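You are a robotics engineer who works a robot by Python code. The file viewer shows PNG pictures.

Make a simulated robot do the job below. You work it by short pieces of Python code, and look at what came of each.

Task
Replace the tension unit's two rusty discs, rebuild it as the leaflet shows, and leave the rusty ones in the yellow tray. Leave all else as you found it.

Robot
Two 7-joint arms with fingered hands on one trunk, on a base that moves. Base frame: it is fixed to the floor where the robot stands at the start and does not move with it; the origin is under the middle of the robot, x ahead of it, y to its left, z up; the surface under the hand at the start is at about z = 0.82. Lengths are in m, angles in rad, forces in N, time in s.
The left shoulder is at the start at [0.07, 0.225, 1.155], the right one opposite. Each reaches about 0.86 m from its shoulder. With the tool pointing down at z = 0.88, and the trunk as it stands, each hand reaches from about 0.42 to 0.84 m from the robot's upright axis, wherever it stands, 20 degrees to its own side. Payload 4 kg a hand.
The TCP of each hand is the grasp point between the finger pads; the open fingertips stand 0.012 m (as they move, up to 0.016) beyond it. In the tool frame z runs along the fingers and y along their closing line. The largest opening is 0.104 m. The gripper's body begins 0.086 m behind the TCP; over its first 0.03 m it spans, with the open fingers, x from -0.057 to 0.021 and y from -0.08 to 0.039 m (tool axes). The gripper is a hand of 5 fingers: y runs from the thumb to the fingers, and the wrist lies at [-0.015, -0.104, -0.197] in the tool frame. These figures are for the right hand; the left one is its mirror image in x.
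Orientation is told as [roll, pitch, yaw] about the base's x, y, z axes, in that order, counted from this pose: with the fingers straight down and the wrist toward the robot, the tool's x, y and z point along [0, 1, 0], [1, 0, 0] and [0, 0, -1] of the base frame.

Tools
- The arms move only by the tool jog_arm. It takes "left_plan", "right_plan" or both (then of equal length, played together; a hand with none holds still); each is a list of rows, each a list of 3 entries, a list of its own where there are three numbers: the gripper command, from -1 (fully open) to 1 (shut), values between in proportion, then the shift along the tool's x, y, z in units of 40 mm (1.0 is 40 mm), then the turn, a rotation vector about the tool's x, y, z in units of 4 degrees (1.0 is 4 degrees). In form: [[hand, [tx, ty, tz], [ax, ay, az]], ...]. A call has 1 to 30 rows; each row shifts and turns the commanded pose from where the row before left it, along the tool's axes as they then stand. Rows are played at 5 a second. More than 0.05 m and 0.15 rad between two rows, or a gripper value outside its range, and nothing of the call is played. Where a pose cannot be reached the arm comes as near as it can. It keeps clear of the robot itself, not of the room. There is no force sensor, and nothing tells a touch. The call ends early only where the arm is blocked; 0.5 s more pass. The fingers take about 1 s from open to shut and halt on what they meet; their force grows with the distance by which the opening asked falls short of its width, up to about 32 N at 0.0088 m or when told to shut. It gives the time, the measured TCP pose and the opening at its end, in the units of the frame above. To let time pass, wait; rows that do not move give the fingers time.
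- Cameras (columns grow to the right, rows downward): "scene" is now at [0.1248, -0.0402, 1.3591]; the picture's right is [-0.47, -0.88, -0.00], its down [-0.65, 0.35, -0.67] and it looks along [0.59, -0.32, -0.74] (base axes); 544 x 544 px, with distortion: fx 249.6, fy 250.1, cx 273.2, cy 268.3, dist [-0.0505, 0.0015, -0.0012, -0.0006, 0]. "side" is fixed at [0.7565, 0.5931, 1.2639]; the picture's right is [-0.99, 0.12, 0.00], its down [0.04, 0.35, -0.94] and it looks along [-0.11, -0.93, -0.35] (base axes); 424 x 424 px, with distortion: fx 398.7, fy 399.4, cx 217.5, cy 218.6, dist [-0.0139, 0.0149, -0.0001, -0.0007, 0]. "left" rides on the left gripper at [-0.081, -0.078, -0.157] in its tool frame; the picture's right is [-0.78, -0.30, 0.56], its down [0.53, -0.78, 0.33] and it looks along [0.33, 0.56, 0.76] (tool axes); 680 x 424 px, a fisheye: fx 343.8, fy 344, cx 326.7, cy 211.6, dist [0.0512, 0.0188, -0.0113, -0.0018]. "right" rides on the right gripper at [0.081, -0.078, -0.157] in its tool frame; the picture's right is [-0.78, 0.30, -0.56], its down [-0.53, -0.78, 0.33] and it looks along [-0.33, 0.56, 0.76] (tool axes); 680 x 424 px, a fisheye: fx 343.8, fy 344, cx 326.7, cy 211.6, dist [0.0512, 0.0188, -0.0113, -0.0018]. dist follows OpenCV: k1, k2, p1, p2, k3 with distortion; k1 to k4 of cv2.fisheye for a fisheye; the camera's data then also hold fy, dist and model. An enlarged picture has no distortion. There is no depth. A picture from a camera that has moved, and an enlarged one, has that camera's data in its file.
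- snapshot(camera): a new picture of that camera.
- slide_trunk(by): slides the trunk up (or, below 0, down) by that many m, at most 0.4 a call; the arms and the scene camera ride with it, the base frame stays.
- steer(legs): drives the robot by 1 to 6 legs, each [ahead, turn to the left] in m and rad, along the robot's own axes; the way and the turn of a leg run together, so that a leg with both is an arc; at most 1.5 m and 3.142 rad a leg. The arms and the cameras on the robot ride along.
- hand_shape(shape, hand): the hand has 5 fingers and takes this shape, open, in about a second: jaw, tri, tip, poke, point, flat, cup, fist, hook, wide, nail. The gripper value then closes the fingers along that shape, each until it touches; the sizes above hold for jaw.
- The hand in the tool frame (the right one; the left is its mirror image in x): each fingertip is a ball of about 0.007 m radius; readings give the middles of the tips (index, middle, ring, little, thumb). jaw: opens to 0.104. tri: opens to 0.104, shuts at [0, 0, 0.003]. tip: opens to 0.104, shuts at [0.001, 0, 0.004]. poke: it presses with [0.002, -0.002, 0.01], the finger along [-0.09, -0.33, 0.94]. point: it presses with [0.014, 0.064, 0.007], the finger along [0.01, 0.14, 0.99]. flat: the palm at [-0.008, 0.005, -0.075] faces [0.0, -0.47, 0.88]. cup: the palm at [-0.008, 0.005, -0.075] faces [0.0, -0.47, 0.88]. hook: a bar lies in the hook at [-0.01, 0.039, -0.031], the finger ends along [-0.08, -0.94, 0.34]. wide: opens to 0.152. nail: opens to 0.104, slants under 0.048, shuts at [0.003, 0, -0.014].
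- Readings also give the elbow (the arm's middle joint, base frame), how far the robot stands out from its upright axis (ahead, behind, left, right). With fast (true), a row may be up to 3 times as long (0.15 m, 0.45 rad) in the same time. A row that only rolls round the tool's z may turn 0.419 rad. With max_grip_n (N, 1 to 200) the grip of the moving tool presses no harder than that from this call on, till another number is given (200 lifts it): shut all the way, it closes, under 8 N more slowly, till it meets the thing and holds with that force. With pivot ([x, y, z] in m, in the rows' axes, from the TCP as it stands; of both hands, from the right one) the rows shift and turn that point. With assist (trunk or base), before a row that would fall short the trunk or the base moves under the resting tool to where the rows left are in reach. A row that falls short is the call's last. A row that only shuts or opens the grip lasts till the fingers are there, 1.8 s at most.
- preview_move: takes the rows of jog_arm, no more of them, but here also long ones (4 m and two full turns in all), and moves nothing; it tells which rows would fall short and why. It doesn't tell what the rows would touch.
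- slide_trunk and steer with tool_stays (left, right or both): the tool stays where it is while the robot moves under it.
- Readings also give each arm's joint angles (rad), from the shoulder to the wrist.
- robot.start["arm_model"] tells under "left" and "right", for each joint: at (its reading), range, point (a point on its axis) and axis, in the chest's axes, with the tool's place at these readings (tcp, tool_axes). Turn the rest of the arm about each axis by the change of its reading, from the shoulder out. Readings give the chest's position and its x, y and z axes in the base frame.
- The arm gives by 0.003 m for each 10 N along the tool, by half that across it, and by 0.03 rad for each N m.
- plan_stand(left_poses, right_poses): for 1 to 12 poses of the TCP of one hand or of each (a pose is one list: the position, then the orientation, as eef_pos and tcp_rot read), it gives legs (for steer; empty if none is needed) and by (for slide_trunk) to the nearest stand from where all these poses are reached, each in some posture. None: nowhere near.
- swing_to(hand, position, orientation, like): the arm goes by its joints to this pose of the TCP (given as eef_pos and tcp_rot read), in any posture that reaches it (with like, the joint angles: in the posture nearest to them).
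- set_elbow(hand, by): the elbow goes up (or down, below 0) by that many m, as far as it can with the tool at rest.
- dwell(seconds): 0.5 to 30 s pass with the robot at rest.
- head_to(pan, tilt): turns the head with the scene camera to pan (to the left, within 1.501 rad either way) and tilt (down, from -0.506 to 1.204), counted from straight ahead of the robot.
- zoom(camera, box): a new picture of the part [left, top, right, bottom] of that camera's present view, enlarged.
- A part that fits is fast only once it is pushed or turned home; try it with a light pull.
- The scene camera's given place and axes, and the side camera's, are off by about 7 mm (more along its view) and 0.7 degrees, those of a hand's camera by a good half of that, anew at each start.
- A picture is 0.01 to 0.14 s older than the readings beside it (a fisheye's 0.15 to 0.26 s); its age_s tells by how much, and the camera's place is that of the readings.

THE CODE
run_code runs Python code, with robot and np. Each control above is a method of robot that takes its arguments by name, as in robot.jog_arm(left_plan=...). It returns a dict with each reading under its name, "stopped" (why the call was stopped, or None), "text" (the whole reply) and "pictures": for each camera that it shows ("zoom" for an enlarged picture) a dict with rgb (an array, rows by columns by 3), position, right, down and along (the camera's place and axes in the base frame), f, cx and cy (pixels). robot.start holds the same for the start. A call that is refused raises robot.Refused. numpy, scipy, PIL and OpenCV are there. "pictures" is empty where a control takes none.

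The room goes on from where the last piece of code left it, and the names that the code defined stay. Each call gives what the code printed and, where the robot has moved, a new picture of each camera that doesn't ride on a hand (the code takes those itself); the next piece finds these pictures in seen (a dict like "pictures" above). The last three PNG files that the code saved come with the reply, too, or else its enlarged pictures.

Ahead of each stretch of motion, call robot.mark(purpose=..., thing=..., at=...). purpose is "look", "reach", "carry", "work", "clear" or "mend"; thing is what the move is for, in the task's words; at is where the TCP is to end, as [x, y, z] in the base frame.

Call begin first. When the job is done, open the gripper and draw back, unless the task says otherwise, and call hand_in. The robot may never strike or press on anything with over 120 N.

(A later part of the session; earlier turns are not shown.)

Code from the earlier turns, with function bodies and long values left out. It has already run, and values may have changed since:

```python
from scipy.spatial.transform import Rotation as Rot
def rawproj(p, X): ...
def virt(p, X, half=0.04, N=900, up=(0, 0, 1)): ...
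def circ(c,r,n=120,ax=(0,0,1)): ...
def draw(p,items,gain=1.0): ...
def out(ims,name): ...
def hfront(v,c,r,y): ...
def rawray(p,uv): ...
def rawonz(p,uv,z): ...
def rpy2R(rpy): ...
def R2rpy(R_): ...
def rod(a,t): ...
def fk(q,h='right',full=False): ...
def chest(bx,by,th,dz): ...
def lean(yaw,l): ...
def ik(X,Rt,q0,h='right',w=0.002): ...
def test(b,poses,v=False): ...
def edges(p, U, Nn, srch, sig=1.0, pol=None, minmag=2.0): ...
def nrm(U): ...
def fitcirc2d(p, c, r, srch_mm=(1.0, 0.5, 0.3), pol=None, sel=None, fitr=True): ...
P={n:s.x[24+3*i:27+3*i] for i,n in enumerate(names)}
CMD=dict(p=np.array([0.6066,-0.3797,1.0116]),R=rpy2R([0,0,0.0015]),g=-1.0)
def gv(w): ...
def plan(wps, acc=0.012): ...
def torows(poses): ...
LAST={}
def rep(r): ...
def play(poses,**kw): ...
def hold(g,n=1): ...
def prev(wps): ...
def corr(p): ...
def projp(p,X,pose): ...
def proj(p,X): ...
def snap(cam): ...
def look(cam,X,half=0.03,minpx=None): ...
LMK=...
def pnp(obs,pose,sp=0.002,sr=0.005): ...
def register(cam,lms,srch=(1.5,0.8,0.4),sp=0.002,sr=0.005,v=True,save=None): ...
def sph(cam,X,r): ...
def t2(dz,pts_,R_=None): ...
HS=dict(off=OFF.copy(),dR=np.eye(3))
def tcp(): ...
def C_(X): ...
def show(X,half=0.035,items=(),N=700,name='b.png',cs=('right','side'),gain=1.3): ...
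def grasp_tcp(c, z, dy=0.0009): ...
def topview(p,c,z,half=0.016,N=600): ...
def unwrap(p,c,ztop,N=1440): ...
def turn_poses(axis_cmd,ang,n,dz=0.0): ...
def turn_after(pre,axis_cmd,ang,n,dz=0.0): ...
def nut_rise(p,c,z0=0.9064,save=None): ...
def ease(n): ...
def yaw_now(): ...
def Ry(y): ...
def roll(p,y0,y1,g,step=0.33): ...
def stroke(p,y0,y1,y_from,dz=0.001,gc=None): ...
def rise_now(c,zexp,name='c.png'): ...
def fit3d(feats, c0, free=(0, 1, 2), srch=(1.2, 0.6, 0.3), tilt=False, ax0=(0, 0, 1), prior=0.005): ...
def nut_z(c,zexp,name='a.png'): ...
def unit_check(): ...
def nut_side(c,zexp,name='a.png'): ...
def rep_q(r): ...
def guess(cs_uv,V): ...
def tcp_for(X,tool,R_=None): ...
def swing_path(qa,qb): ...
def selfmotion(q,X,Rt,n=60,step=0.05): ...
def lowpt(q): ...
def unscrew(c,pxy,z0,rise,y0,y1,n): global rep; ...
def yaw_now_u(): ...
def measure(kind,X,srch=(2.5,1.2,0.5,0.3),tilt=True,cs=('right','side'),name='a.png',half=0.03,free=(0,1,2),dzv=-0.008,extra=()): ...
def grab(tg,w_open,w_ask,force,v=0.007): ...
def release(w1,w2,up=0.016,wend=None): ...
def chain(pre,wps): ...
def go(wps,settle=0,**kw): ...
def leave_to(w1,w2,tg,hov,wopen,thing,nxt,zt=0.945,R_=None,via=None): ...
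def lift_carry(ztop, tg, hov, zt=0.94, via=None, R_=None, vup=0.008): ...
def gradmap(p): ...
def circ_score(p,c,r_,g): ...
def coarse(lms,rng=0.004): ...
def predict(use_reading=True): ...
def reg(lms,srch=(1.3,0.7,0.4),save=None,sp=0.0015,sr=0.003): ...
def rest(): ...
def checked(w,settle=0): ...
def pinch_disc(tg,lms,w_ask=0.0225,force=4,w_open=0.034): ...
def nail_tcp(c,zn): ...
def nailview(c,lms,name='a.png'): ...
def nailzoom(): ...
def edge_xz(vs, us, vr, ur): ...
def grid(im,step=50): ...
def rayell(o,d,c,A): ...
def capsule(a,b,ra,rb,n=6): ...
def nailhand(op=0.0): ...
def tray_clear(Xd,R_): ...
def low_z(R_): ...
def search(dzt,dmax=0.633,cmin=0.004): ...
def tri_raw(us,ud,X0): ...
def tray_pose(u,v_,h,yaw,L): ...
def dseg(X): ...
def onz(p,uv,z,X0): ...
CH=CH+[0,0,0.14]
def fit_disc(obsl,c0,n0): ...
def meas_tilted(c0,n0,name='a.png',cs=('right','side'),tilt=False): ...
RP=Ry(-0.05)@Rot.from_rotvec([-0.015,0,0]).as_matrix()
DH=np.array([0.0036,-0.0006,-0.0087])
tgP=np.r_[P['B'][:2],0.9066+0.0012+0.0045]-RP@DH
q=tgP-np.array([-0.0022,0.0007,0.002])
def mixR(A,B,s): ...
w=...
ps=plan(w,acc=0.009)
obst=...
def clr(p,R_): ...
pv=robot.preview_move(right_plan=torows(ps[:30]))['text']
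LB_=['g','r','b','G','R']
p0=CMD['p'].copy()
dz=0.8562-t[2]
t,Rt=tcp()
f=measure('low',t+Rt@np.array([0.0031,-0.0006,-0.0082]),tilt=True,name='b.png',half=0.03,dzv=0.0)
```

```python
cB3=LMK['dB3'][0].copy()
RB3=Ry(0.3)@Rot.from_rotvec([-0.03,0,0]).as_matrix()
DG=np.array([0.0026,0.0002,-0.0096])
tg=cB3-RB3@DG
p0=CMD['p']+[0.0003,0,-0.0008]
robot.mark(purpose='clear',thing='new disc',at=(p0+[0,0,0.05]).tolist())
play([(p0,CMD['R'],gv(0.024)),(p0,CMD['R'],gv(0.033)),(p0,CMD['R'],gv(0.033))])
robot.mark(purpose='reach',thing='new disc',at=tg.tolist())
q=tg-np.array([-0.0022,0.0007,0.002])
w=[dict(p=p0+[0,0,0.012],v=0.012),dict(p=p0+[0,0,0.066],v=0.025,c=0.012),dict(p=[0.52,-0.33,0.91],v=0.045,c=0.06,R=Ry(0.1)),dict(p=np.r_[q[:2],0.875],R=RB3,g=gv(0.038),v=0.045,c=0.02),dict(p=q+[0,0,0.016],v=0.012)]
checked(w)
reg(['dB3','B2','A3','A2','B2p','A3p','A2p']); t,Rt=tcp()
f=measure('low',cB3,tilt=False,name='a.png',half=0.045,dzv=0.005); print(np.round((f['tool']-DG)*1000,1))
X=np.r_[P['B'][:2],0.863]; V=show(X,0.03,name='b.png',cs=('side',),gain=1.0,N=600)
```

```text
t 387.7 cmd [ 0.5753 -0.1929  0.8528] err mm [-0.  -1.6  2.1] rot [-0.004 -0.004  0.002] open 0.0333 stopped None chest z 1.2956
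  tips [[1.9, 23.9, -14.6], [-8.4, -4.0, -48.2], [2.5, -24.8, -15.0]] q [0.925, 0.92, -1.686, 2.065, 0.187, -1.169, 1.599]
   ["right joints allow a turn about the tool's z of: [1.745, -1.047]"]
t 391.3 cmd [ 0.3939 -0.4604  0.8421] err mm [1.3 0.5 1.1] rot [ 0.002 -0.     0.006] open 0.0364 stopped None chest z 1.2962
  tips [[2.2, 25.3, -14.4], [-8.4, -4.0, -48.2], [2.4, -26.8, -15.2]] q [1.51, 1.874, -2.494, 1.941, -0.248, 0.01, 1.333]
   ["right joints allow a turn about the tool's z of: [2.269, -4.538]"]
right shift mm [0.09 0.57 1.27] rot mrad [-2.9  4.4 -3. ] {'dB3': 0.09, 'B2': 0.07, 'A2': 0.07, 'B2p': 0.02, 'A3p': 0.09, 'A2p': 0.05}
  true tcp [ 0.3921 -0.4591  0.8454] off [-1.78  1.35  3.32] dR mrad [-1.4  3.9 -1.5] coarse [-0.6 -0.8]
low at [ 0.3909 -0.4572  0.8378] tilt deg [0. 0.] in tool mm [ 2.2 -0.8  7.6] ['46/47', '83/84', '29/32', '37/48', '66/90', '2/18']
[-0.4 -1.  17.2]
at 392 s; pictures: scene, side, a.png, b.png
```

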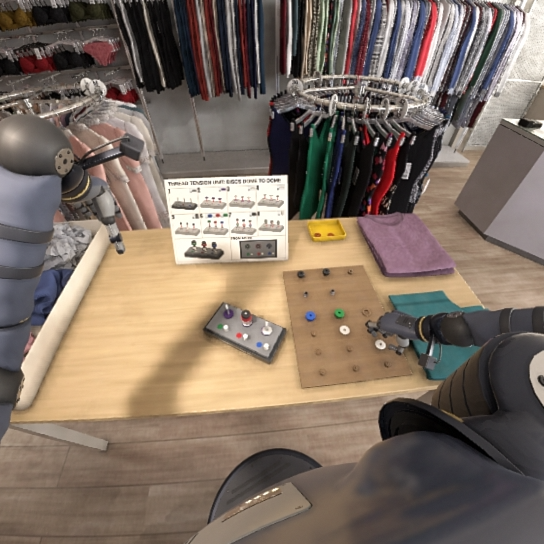

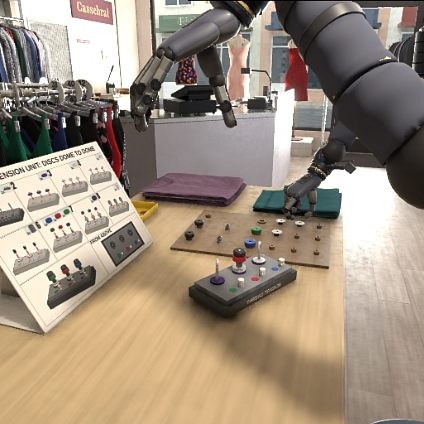

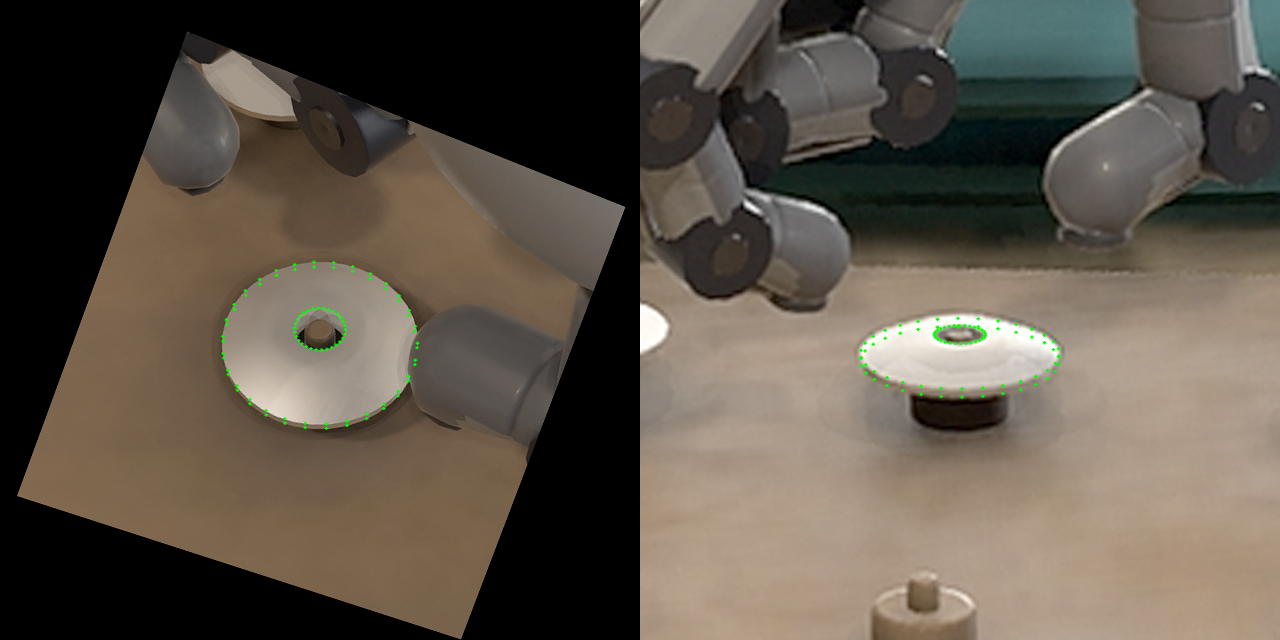

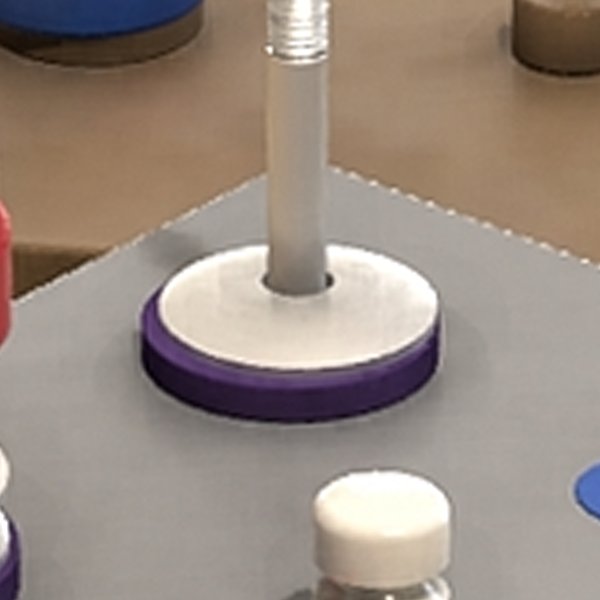

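```python
print(LAST['right_elbow'])
p=CMD['p']+Rt@(f['tool']-DG)
checked([dict(p=p,g=gv(0.033),v=0.006)])
reg(['dB3','B2','A2','B2p','A3p','A2p']); t,Rt=tcp()
f=measure('low',cB3,tilt=False,name='a.png',half=0.035,dzv=0.0); print(np.round((f['tool']-DG)*1000,1), np.round(Rt.T@[0,0,1],3))
RP=Ry(-0.05)@Rot.from_rotvec([-0.02,0,0]).as_matrix()
tgP=np.r_[P['G'][:2],0.9066+0.0012+0.0045]-RP@np.array([0.0031,-0.0004,-0.0084]); qP=tgP-np.array([-0.0023,0.001,0.0024]); p0=CMD['p'].copy()
wc=[dict(p=p0+[0,0,0.012],v=0.006),dict(p=p0+[0,0,0.035],v=0.02,c=0.015),dict(p=[0.55,-0.31,0.90],v=0.04,c=0.06,R=Ry(0.05)),dict(p=[0.665,-0.2,0.928],R=RP,v=0.04,c=0.04),dict(p=qP+[0,0,0.022],v=0.03,c=0.014),dict(p=qP,v=0.007)]
prev(wc)
```

```text
[0.1091, -0.5429, 1.285]
t 396.1 cmd [ 0.3935 -0.461   0.8249] err mm [ 0.2 -0.8  3.7] rot [0.002 0.003 0.003] open 0.032 stopped None chest z 1.2974
  tips [[2.5, 23.3, -13.5], [-9.4, -4.2, -47.4], [2.5, -23.9, -14.5]] q [0.703, 1.689, -1.911, 1.895, 1.592, 0.274, -0.356]
   ["right joints allow a turn about the tool's z of: [0.0, 0.0]"]
right shift mm [0.69 0.55 0.81] rot mrad [-2.1  5.8 -2.8] {'dB3': 0.13, 'B2': 0.05, 'A2': 0.08, 'B2p': 0.05, 'A3p': 0.18, 'A2p': 0.06}
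  true tcp [ 0.3904 -0.4611  0.8294] off [-3.09 -0.14  4.46] dR mrad [-0.6  5.3 -1.3] coarse [1. 0.]
low at [ 0.3909 -0.4571  0.8379] tilt deg [0. 0.] in tool mm [ 3.7  1.9 -8.5] ['48/48', '88/89', '32/33', '27/43', '62/90', '12/25']
[1.1 1.7 1.1] [ 0.001  0.025 -1.   ]
21 rows every row is in reach
right fingertips at the last pose, as now bent (base frame): [[0.701, -0.117, 0.918], [0.672, -0.126, 0.95], [0.668, -0.142, 0.958], [0.666, -0.153, 0.965], [0.653, -0.114, 0.918]]
at 397 s; pictures: scene, side, a.png
```

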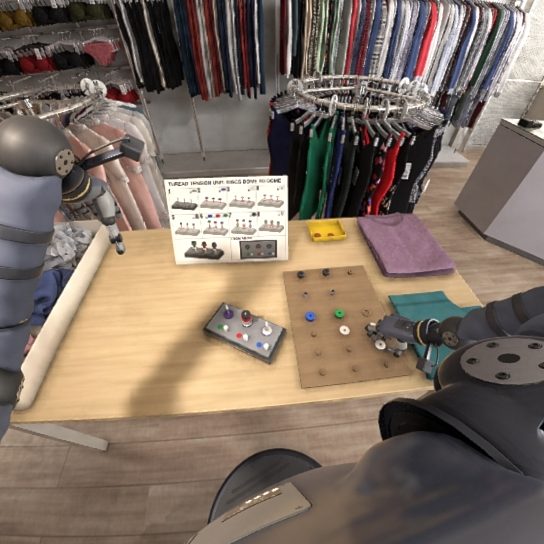

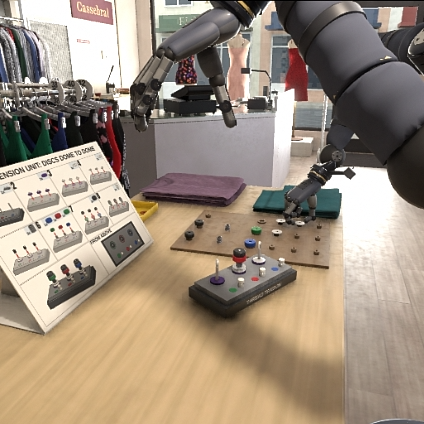

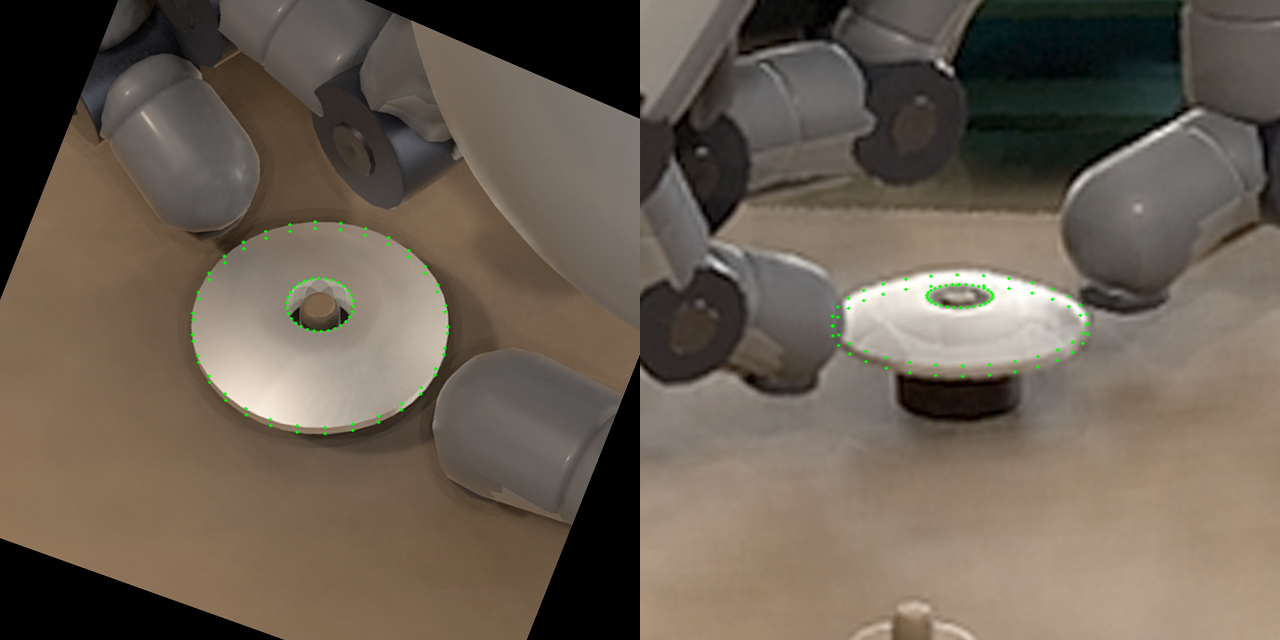

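```python
p=CMD['p']+Rt@((f['tool']-DG)*[0.8,0.8,1.0])
play([(p,CMD['R'],CMD['g'])]); rest()
LD3=['B2','A2','B2p','A3p','A2p']
reg(['dB3']+LD3); t,Rt=tcp()
f=measure('low',cB3,tilt=False,name='b.png',half=0.035,dzv=0.0); d=f['tool']-DG; print(np.round(d*1000,1))
if abs(d[0])<0.001 and abs(d[1])<0.0013 and -0.0015<d[2]<0.0006:
    play([(p,CMD['R'],gv(0.026)),(p,CMD['R'],gv(0.013)),(p,CMD['R'],gv(0.013)),(p,CMD['R'],gv(0.013))],max_grip_n=5.5); rest()
    reg(LD3); f=measure('low',cB3,tilt=True,name='a.png',half=0.03,dzv=0.0); print(LAST['right_opening'])
```

```text
t 397.1 cmd [ 0.3945 -0.4597  0.8238] err mm [1.1 0.2 2.9] rot [0.002 0.003 0.003] open 0.0326 stopped None chest z 1.2974
  tips [[2.1, 23.7, -14.0], [-9.4, -4.2, -47.4], [2.5, -23.9, -14.5]] q [0.705, 1.682, -1.911, 1.894, 1.611, 0.274, -0.374]
   ["right joints allow a turn about the tool's z of: [0.0, 0.0]"]
right shift mm [0.62 0.76 0.47] rot mrad [-2.2  4.1 -3.2] {'dB3': 0.11, 'B2': 0.07, 'A2': 0.05, 'B2p': 0.05, 'A3p': 0.09, 'A2p': 0.06}
  true tcp [ 0.3914 -0.4592  0.8282] off [-3.11  0.5   4.34] dR mrad [-0.7  3.6 -1.7] coarse [ 1.2 -0.2]
low at [ 0.3909 -0.4571  0.8379] tilt deg [0. 0.] in tool mm [ 2.2  0.4 -9.7] ['48/48', '88/88', '32/33', '24/48', '64/90', '11/23']
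[-0.4  0.2 -0.1]
t 399.6 cmd [ 0.3945 -0.4597  0.8238] err mm [0.2 0.4 3.7] rot [0.002 0.003 0.003] open 0.021 stopped None chest z 1.2974
  tips [[3.3, 17.3, -13.5], [-9.1, -3.9, -55.4], [2.1, -18.4, -15.1]] q [0.705, 1.686, -1.911, 1.897, 1.611, 0.272, -0.374]
   ["right joints allow a turn about the tool's z of: [0.0, 0.0]"]
right shift mm [-0.35  0.04  1.16] rot mrad [-0.4  2.9 -2.4] {'B2': 0.05, 'A2': 0.04, 'B2p': 0.05, 'A3p': 0.02, 'A2p': 0.08}
  true tcp [ 0.3913 -0.459   0.8295] off [-3.24  0.75  5.64] dR mrad [ 1.1  2.4 -0.9] coarse [ 0.  -0.2]
low at [ 0.3907 -0.4565  0.8379] tilt deg [-0.2 -0.2] in tool mm [ 2.6  0.4 -8.4] ['40/41', '88/88', '20/22', '9/39', '66/90', '14/29']
0.0209
at 400 s; pictures: scene, side, b.png, a.png
```

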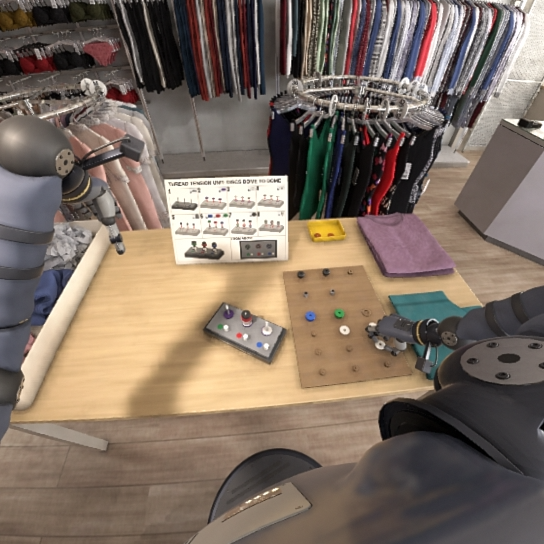

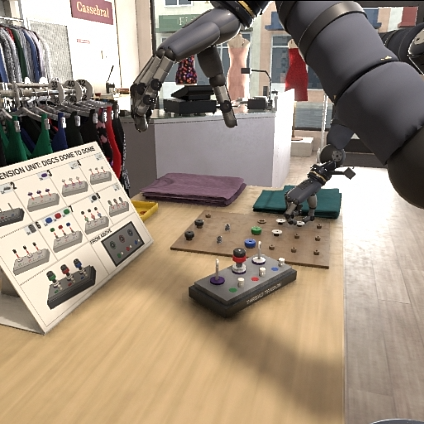

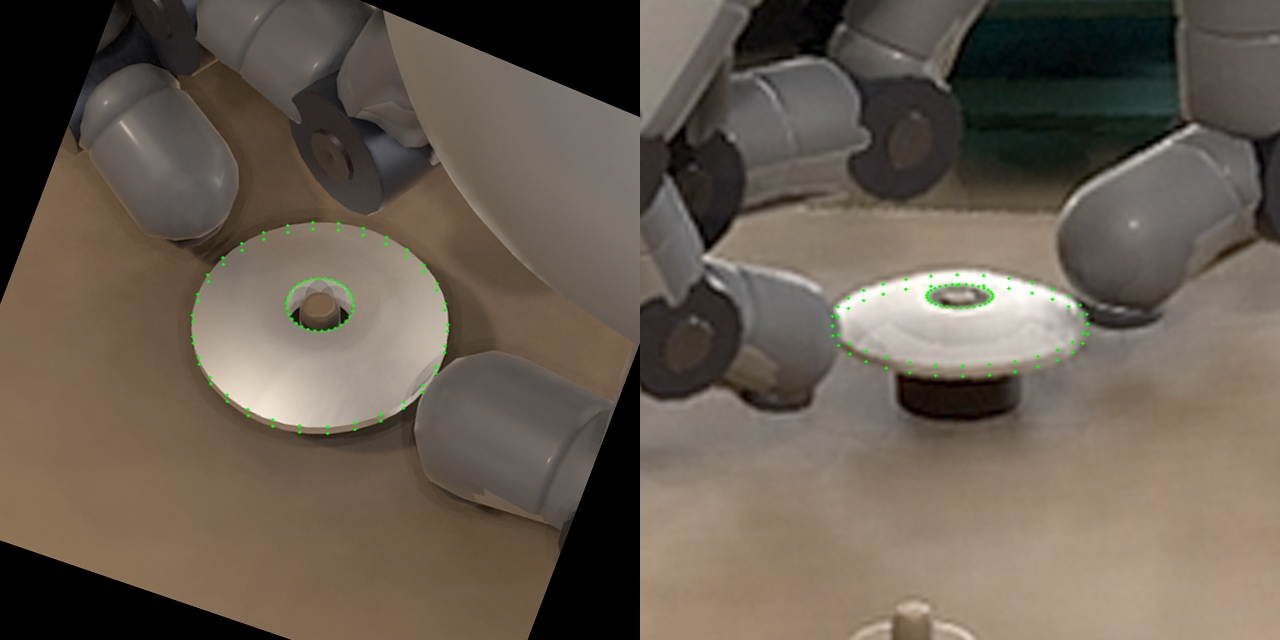

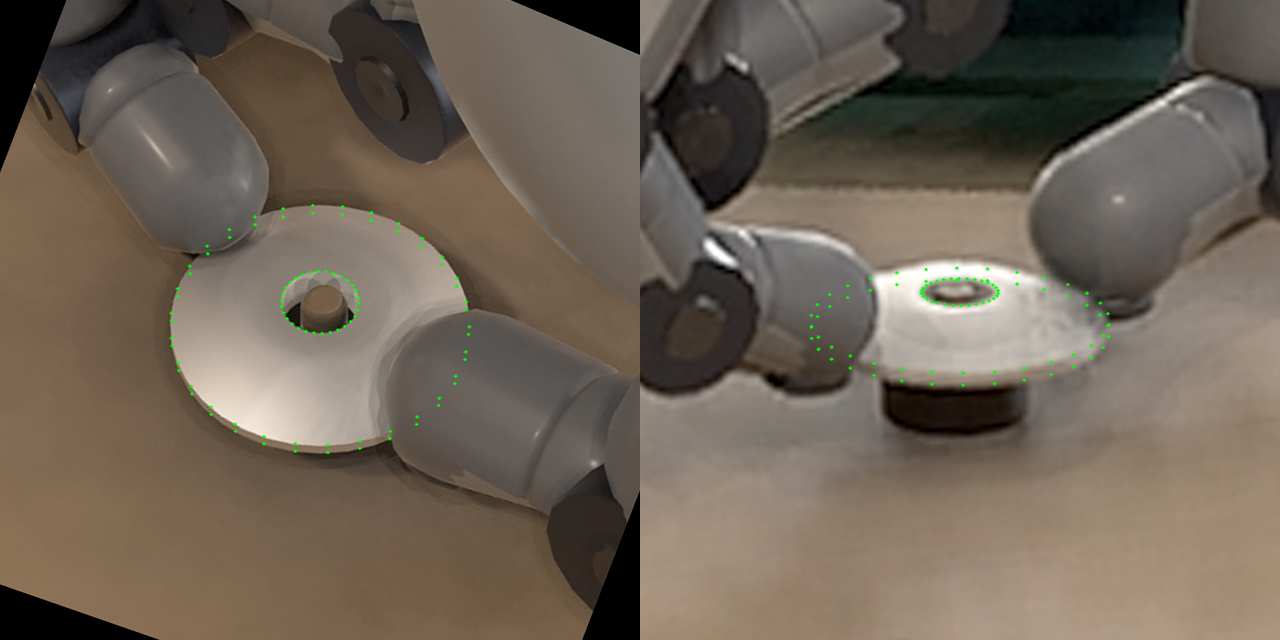

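```python
robot.mark(purpose='carry',thing='new disc',at=(np.r_[P['G'][:2],0.864]-RP@np.array([0.003,0,-0.0084])).tolist())
p0=CMD['p'].copy()
checked([dict(p=p0+[0,0,0.012],v=0.004)])
reg(LD3); t,Rt=tcp(); f=measure('low',t+Rt@np.array([0.0028,0.0002,-0.0083]),tilt=True,name='a.png',half=0.03,dzv=0.0); print(LAST['right_opening'])
p0=CMD['p'].copy()
wc=[dict(p=p0+[0,0,0.022],v=0.02,c=0.012),dict(p=[0.55,-0.31,0.90],v=0.04,c=0.06,R=Ry(0.05)),dict(p=[0.665,-0.2,0.928],R=RP,v=0.04,c=0.04),dict(p=qP+[0,0,0.024],v=0.03,c=0.014),dict(p=qP+[0,0,0.002],v=0.007)]
ps=plan(wc,acc=0.009)
print(robot.preview_move(right_plan=torows(ps[:30]))['text'])
qq=np.array(LAST['right_joint angles'])
for p,R_,g in ps[::2]:
    qq,e,m=ik(p-CH,R_,qq); print(np.round(qq,2),round(e*1000,1),round(m,2),np.round(fk(qq,full=True)[2][3]+CH,2))
```

```text
t 401.2 cmd [ 0.3945 -0.4597  0.8358] err mm [ 0.2 -0.1  1.8] rot [0.002 0.003 0.003] open 0.0201 stopped None chest z 1.2974
  tips [[3.3, 17.3, -13.5], [-8.9, -2.2, -57.1], [2.1, -18.4, -15.1]] q [0.709, 1.716, -1.894, 1.925, 1.613, 0.25, -0.379]
   ["right joints allow a turn about the tool's z of: [0.0, 0.0]"]
right shift mm [ 0.9   0.37 -0.15] rot mrad [-1.   4.1 -2.5] {'B2': 0.05, 'A2': 0.06, 'B2p': 0.08, 'A3p': 0.04, 'A2p': 0.09}
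  true tcp [ 0.3917 -0.4589  0.839 ] off [-2.81  0.83  3.17] dR mrad [ 0.5  3.6 -1. ] coarse [ 0.6 -0.4]
low at [ 0.3909 -0.4564  0.8464] tilt deg [-0.2 -3.2] in tool mm [ 2.6  0.2 -7.4] ['41/41', '89/90', '21/22', '15/39', '43/90', '13/21']
0.0201
every row is in reach
right fingertips at the last pose, as now bent (base frame): [[0.694, -0.115, 0.92], [0.673, -0.126, 0.962], [0.669, -0.142, 0.969], [0.668, -0.154, 0.974], [0.658, -0.114, 0.92]]
[-0.01  1.73 -1.26  1.94  1.66  0.36 -0.35] 0.0 0.58 [ 0.2  -0.55  1.33]
[-0.04  1.78 -1.18  2.02  1.86  0.34 -0.5 ] 0.0 0.49 [ 0.21 -0.55  1.34]
[-0.67  1.85 -0.49  2.12  2.45  0.45 -0.87] 0.0 0.39 [ 0.26 -0.54  1.35]
[-1.06  2.22 -0.11  2.18  2.71  0.68 -0.68] 0.1 0.09 [ 0.38 -0.49  1.37]
[-1.12  2.57 -0.03  2.15  2.86  0.74 -0.39] 10.4 0.0 [ 0.46 -0.4   1.4 ]
[-1.14  2.57  0.09  2.05  2.86  0.65 -0.34] 49.4 0.0 [ 0.46 -0.4   1.39]
[-1.15  2.57  0.2   1.96  2.86  0.56 -0.31] 85.7 0.0 [ 0.46 -0.4   1.39]
[-1.15  2.57  0.27  1.96  2.86  0.53 -0.32] 114.5 0.0 [ 0.46 -0.4   1.39]
[-1.15  2.57  0.29  1.97  2.86  0.52 -0.32] 128.8 0.0 [ 0.46 -0.4   1.39]
[-1.15  2.57  0.28  1.97  2.86  0.52 -0.32] 133.0 0.0 [ 0.46 -0.4   1.39]
at 402 s; pictures: scene, side, a.png
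```

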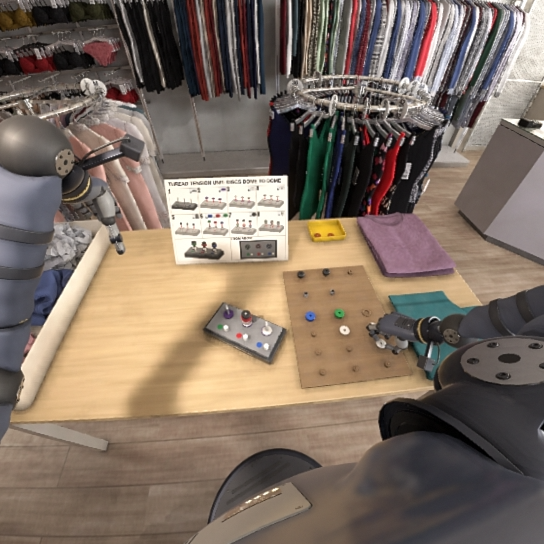

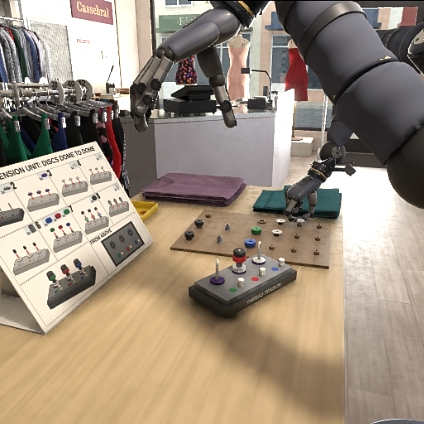

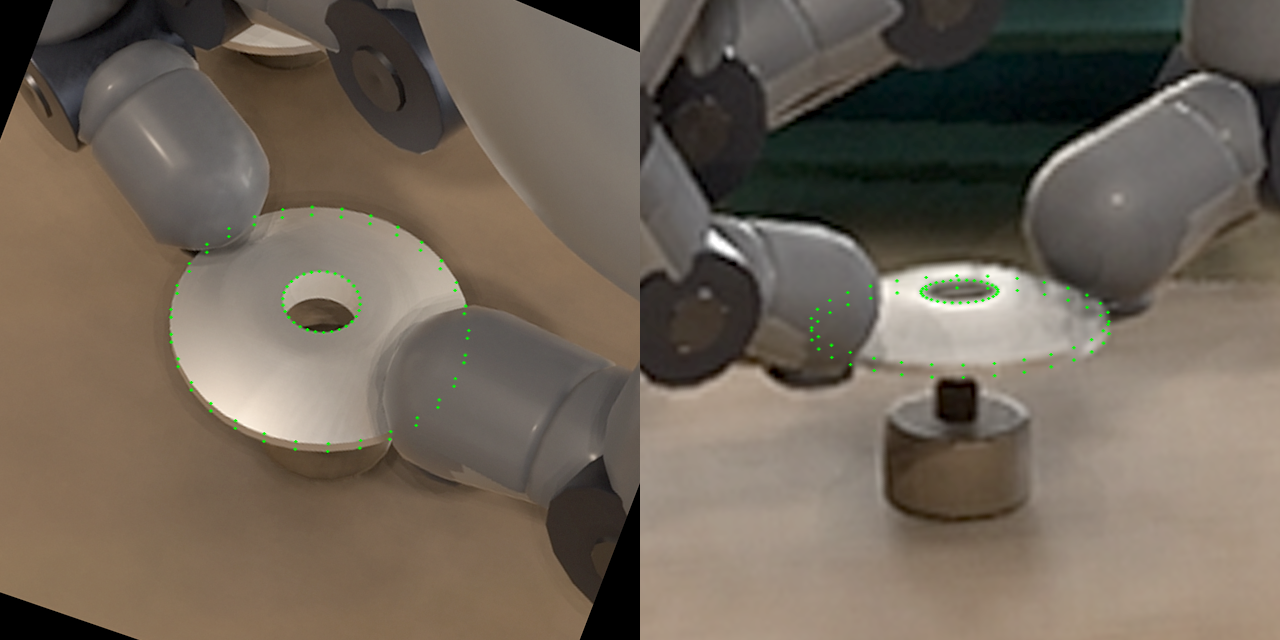

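```python
pe=ps[-1][0]
for yw in (1.0,2.0,3.1):
    ex_=[(pe,Ry(yw*k/4),ps[-1][2]) for k in (1,2,3,4)]
    print(len(ps),yw,robot.preview_move(right_plan=torows(ps+ex_))['text'][:400].split('right fingertips')[0])
ex_=[(pe-[0,0,0.05],RP,ps[-1][2])]
print(robot.preview_move(right_plan=torows(ps+ex_))['text'])
```

```text
20 1.0 every row is in reach

20 2.0 every row is in reach

20 3.1 every row is in reach

every row is in reach
right fingertips at the last pose, as now bent (base frame): [[0.694, -0.115, 0.87], [0.673, -0.126, 0.912], [0.669, -0.142, 0.919], [0.668, -0.154, 0.924], [0.658, -0.114, 0.87]]
at 402 s; pictures: scene, side
```

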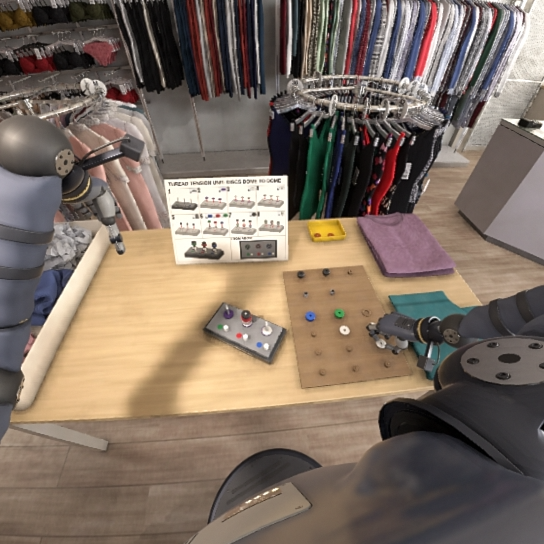

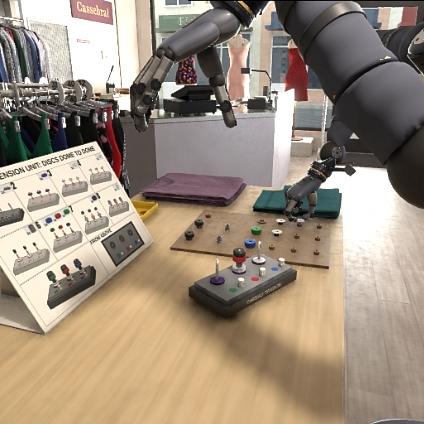

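```python
play(ps); rest(); print(LAST['right_elbow'])
LG_=['g','r','R']
reg(LG_); t,Rt=tcp()
f=measure('low',t+Rt@np.array([0.0028,0.0,-0.008]),tilt=True,name='a.png',half=0.03,dzv=-0.005,extra=[circ(P['G'],0.002,10)]); print('off post',np.round((f['c']-P['G'])*1000,2),LAST['right_opening'])
```

```text
t 409.1 cmd [ 0.6779 -0.1175  0.9035] err mm [-0.1  0.4  2.2] rot [0.002 0.003 0.003] open 0.0194 stopped None chest z 1.2924
  tips [[2.3, 17.1, -13.1], [-8.9, -2.2, -57.1], [2.3, -18.2, -14.8]] q [1.367, 0.599, -1.927, 1.808, 0.543, -1.121, 1.669]
   ["right joints allow a turn about the tool's z of: [2.094, -0.873]"]
[0.4736, -0.395, 1.2288]
right shift mm [-0.06 -0.52 -0.92] rot mrad [ 0.8 -0.6  0. ] {'g': 0.05, 'r': 0.06, 'R': 0.04}
  true tcp [ 0.6743 -0.1175  0.9059] off [-3.55  0.04  2.42] dR mrad [ 2.3 -1.1  1.5] coarse [1.2 0.4]
low at [ 0.6746 -0.1144  0.9141] tilt deg [ 2.9 -3.5] in tool mm [ 3.1  0.3 -8.2] ['37/38', '90/90', '25/25', '18/38', '78/90', '26/31']
off post [-0.52 -1.01  7.56] 0.0194
at 410 s; pictures: scene, side, a.png
```

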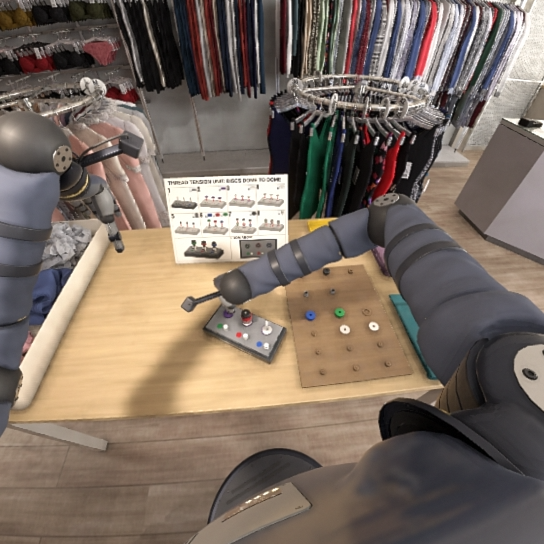

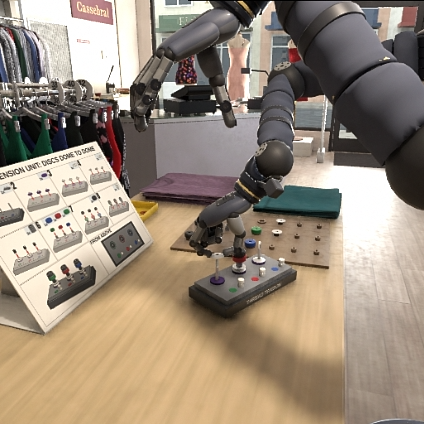

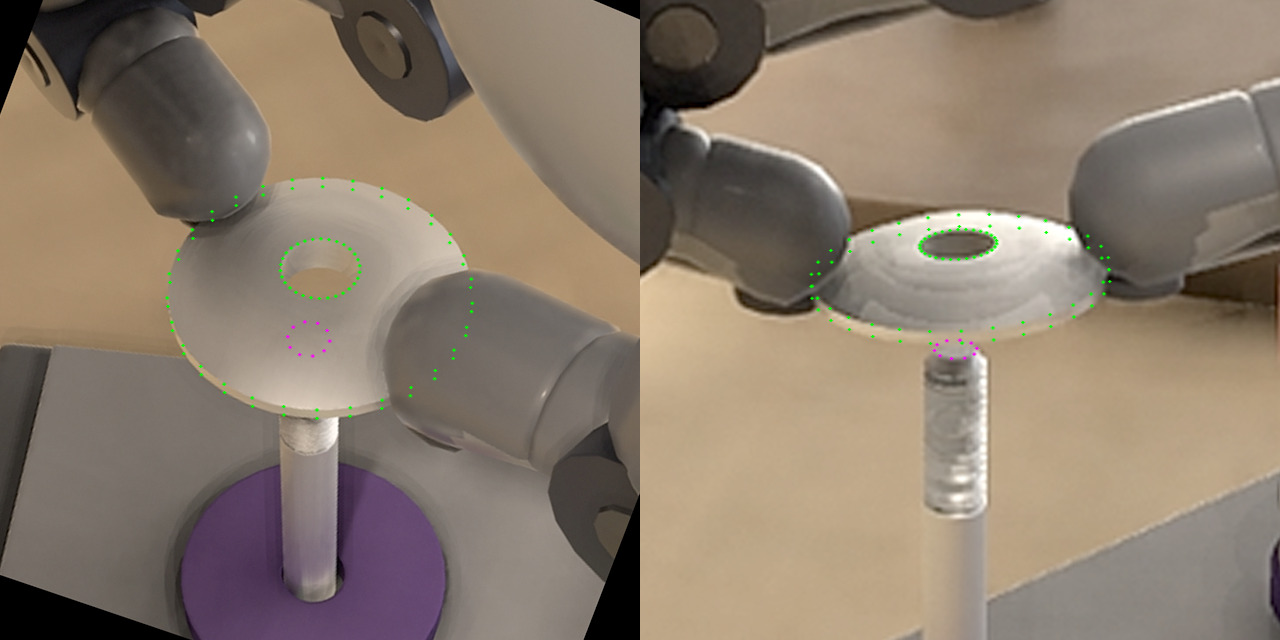

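```python
def onto(post,kind,lms,tool,zrel,dzb,name='a.png',tol=0.0008,f=None,vdown=0.009,gap=0.002):
    # f: last measure; dzb: from the measured point down to the part's underside; zrel: height of the measured point at release
    for it in range(3):
        d=(post-f['c'])[:2]; h=f['c'][2]-dzb-post[2]
        if np.linalg.norm(d)<tol: break
        p=CMD['p']+np.r_[d*(1 if it==0 else 0.7),-max(0,h-gap)*(1 if it==0 else 0)]
        checked([dict(p=p,v=0.003)]); reg(lms); t,Rt=tcp()
        f=measure(kind,t+Rt@f['tool'],tilt=True,name='b.png',half=0.03,dzv=-0.005,extra=[circ(post,0.002,10)]); print('off post',np.round((f['c']-post)*1000,2),LAST['right_opening'])
    d=(post-f['c'])[:2]; assert np.linalg.norm(d)<0.0012
    p0=CMD['p'].copy(); dz=zrel-f['c'][2]; h=f['c'][2]-dzb-post[2]; d=d*0.7
    w=[dict(p=p0+np.r_[d,max(dz+0.001,-h-0.006)],v=0.005)]
    if dz<-h-0.016: w+=[dict(p=p0+np.r_[d,dz+0.006],v=vdown)]
    w+=[dict(p=p0+np.r_[d,dz],v=0.004)]
    checked(w); reg(lms); t,Rt=tcp()
    f=measure(kind,t+Rt@f['tool'],tilt=True,name=name,half=0.03,dzv=-0.004); print('off post',np.round((f['c']-np.r_[post[:2],zrel])*1000,2),LAST['right_opening'])
    return f
f=onto(P['G'],'low',LG_,None,0.8642,0.0012,f=f)
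```

```text
t 410.5 cmd [ 0.6784 -0.1165  0.8992] err mm [-0.5  0.1  1.8] rot [-0.001  0.002  0.004] open 0.0194 stopped None chest z 1.2924
  tips [[2.3, 17.1, -13.1], [-8.9, -2.2, -57.1], [2.3, -18.2, -14.8]] q [1.358, 0.592, -1.927, 1.798, 0.536, -1.117, 1.67]
   ["right joints allow a turn about the tool's z of: [2.094, -0.873]"]
right shift mm [-0.   -0.26 -0.07] rot mrad [ 1.  -0.3 -0.3] {'g': 0.06, 'r': 0.08, 'R': 0.05}
  true tcp [ 0.6757 -0.1169  0.9016] off [-2.68 -0.35  2.48] dR mrad [ 2.5 -0.8  1.2] coarse [0.  0.6]
low at [ 0.6759 -0.1137  0.91  ] tilt deg [ 2.9 -3.5] in tool mm [ 3.2  0.2 -8.4] ['37/38', '88/88', '25/25', '20/38', '73/90', '22/29']
off post [ 0.77 -0.31  3.41] 0.0194
t 411.4 cmd [ 0.6778 -0.1163  0.8992] err mm [-0.3  0.2  1.3] rot [0.    0.002 0.002] open 0.0194 stopped None chest z 1.2924
  tips [[2.3, 17.1, -13.1], [-8.9, -2.2, -57.1], [2.3, -18.2, -14.8]] q [1.356, 0.592, -1.927, 1.798, 0.534, -1.117, 1.67]
   ["right joints allow a turn about the tool's z of: [2.094, -0.873]"]
right shift mm [-0.06 -0.39 -0.14] rot mrad [ 1.1 -0.5 -0.2] {'g': 0.07, 'r': 0.09, 'R': 0.07}
  true tcp [ 0.6748 -0.1163  0.9015] off [-3.02 -0.05  2.3 ] dR mrad [ 2.6 -1.   1.3] coarse [0.4 0.2]
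low at [ 0.675  -0.1132  0.9098] tilt deg [ 3.  -3.6] in tool mm [ 3.2  0.2 -8.4] ['38/38', '90/90', '25/25', '16/36', '73/90', '20/25']
off post [-0.11  0.21  3.23] 0.0194
t 414.0 cmd [ 0.6779 -0.1164  0.8535] err mm [0.1 0.9 2.6] rot [-0.002  0.001  0.003] open 0.0201 stopped None chest z 1.2955
  tips [[3.3, 16.6, -13.9], [-8.9, -2.2, -57.1], [2.3, -18.2, -14.8]] q [1.264, 0.553, -1.946, 1.696, 0.445, -1.056, 1.707]
   ["right joints allow a turn about the tool's z of: [2.443, -1.047]"]
right shift mm [ 0.   -0.04 -0.07] rot mrad [-0.1  0.3  0.4] {'g': 0.0, 'R': 0.0}
  true tcp [ 0.675  -0.1166  0.8567] off [-2.9  -0.17  3.21] dR mrad [ 1.4 -0.2  1.9] coarse [0.6 1. ]
low at [ 0.6746 -0.1137  0.865 ] tilt deg [-0.1 -2.9] in tool mm [ 2.9 -0.4 -8.3] ['31/32', '50/55', '25/25', '15/36', '67/87', '35/36']
off post [-0.59 -0.26  0.79] 0.0201
at 414 s; pictures: scene, side, b.png, a.png
```

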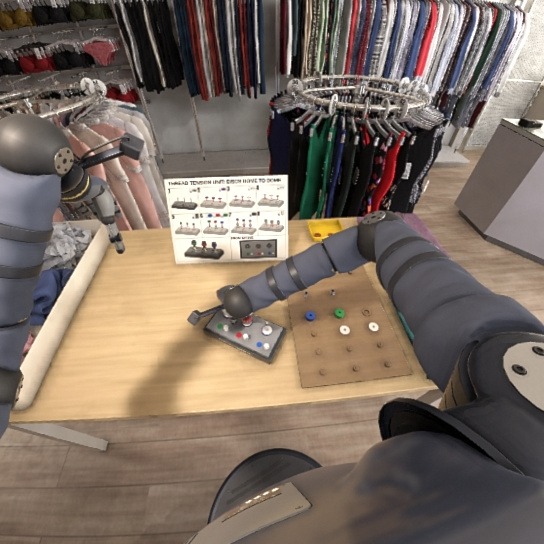

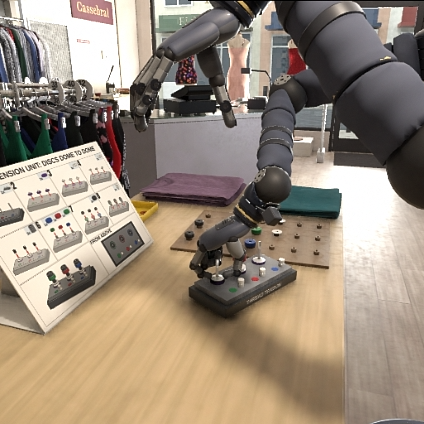

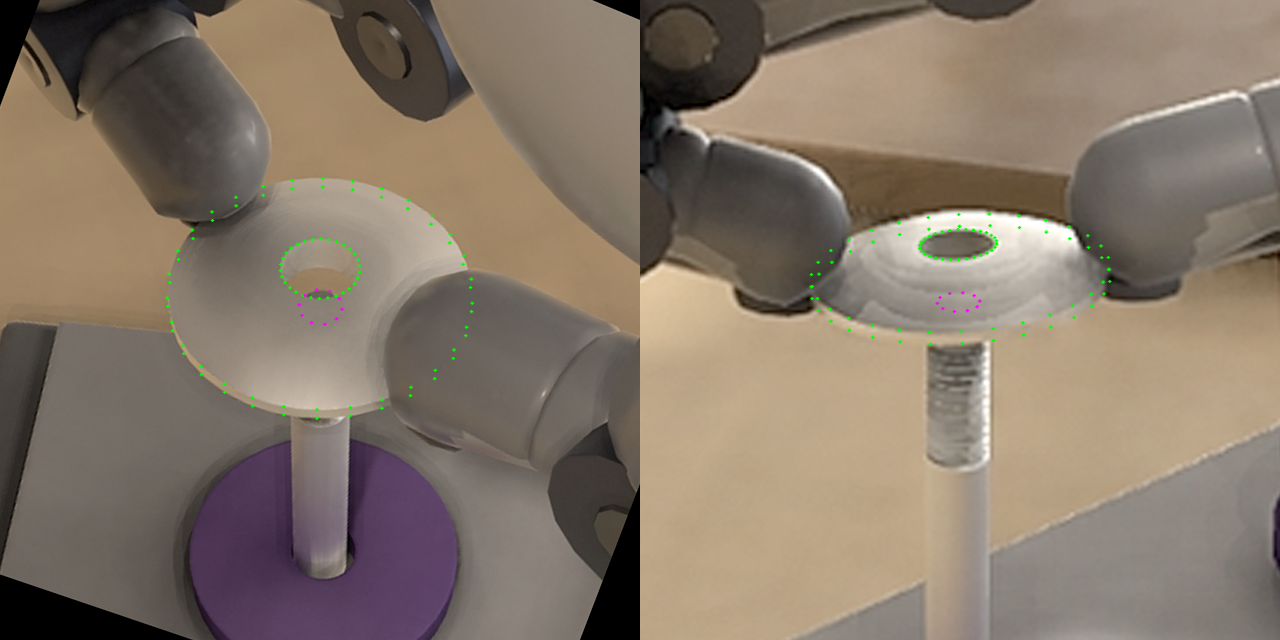

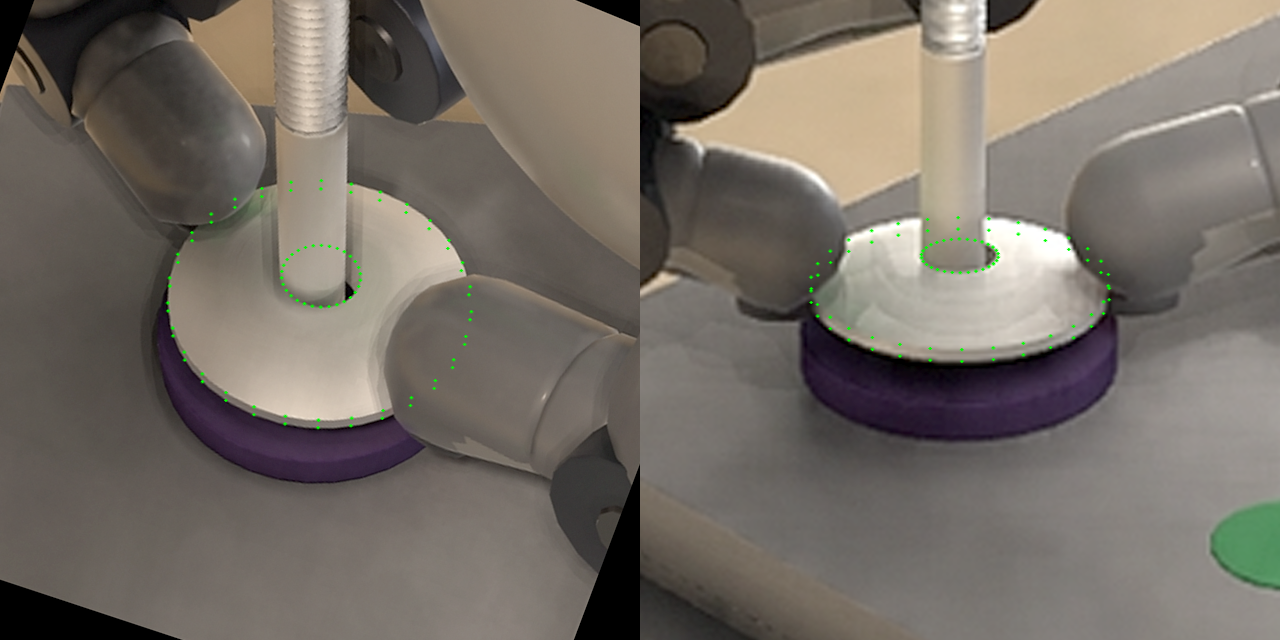

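```python
cU2=np.array([0.4757,-0.3952,0.8405]); cU3=np.array([0.4425,-0.478,0.8405])
RU=Ry(-1.08)@Rot.from_rotvec([-0.03,0,0]).as_matrix()
DU=np.array([0.0026,0.0002,-0.0102])
OFF0=np.array([-0.0022,0.0007,0.0025])
def nail_leave(thing,nxt,tg,R_,mid,hov=0.016,dz0=-0.0008,ztop=0.9195):
    p0=CMD['p']+[0.0003,0,dz0]
    q=tg-OFF0
    w=[dict(p=p0+[0,0,0.012],v=0.012,g=gv(0.033)),dict(p=np.r_[p0[:2],ztop+0.005],v=0.025,c=0.012)]+mid+[dict(p=np.r_[q[:2],q[2]+0.048],R=R_,g=gv(0.038),v=0.045,c=0.02),dict(p=q+[0,0,hov],v=0.012)]
    keep=dict(CMD); CMD.update(p=p0,g=gv(0.033)); ps=plan(w); CMD.update(keep)
    pv=robot.preview_move(right_plan=torows(ps[:30]))['text']
    if not pv.startswith('every'): print(pv); raise RuntimeError('reach')
    robot.mark(purpose='clear',thing=thing,at=(p0+[0,0,0.05]).tolist())
    play([(p0,CMD['R'],gv(0.024)),(p0,CMD['R'],gv(0.033)),(p0,CMD['R'],gv(0.033))])
    robot.mark(purpose='reach',thing=nxt,at=tg.tolist())
    play(ps); rest()
tg=cU2-RU@DU
nail_leave('new disc','upper disc',tg,RU,[dict(p=[0.61,-0.29,0.925],v=0.045,c=0.06,R=Ry(-0.45))])
LMK['uC3']=(cU3,0.014,(-1,-1,-1))
LU2=['B2','B2p','C1','C1p','R3','A2','A2p']
reg(LU2,save='c.png'); t,Rt=tcp()
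f=measure('up',cU2,tilt=False,name='a.png',half=0.045,dzv=0.005); print(np.round((f['tool']-DU)*1000,1))
V=show(np.r_[P['G'][:2],0.863],0.03,name='b.png',cs=('side',),gain=1.0,N=600)
```

```text
t 416.2 cmd [ 0.6782 -0.1164  0.8527] err mm [-0.   0.7  3.2] rot [0.001 0.003 0.003] open 0.0323 stopped None chest z 1.2955
  tips [[1.3, 24.1, -14.0], [-8.8, -3.6, -47.8], [1.4, -24.7, -14.3]] q [1.264, 0.553, -1.946, 1.695, 0.447, -1.056, 1.707]
   ["right joints allow a turn about the tool's z of: [2.443, -1.047]"]
t 420.2 cmd [ 0.4757 -0.3972  0.8438] err mm [-0.6 -1.3  0.4] rot [ 0.004 -0.     0.   ] open 0.037 stopped None chest z 1.2939
  tips [[2.2, 25.8, -14.2], [-8.8, -3.6, -47.8], [2.1, -26.7, -15.3]] q [1.122, 1.236, -2.066, 2.145, 0.332, -1.442, 2.473]
   ["right joints allow a turn about the tool's z of: [0.873, -1.396]"]
no landmark
  true tcp [ 0.4731 -0.3969  0.8461] off [-2.56  0.33  2.26] dR mrad [ 1.5 -0.5  1.5] coarse [-0.2 -1. ]
up at [ 0.4757 -0.3946  0.841 ] tilt deg [0. 0.] in tool mm [ 3.4 -0.9  5. ] ['48/48', '90/90', '33/36', '48/48', '75/90', '0/13']
[ 0.8 -1.1 15.2]
at 421 s; pictures: scene, side, a.png, b.png
```

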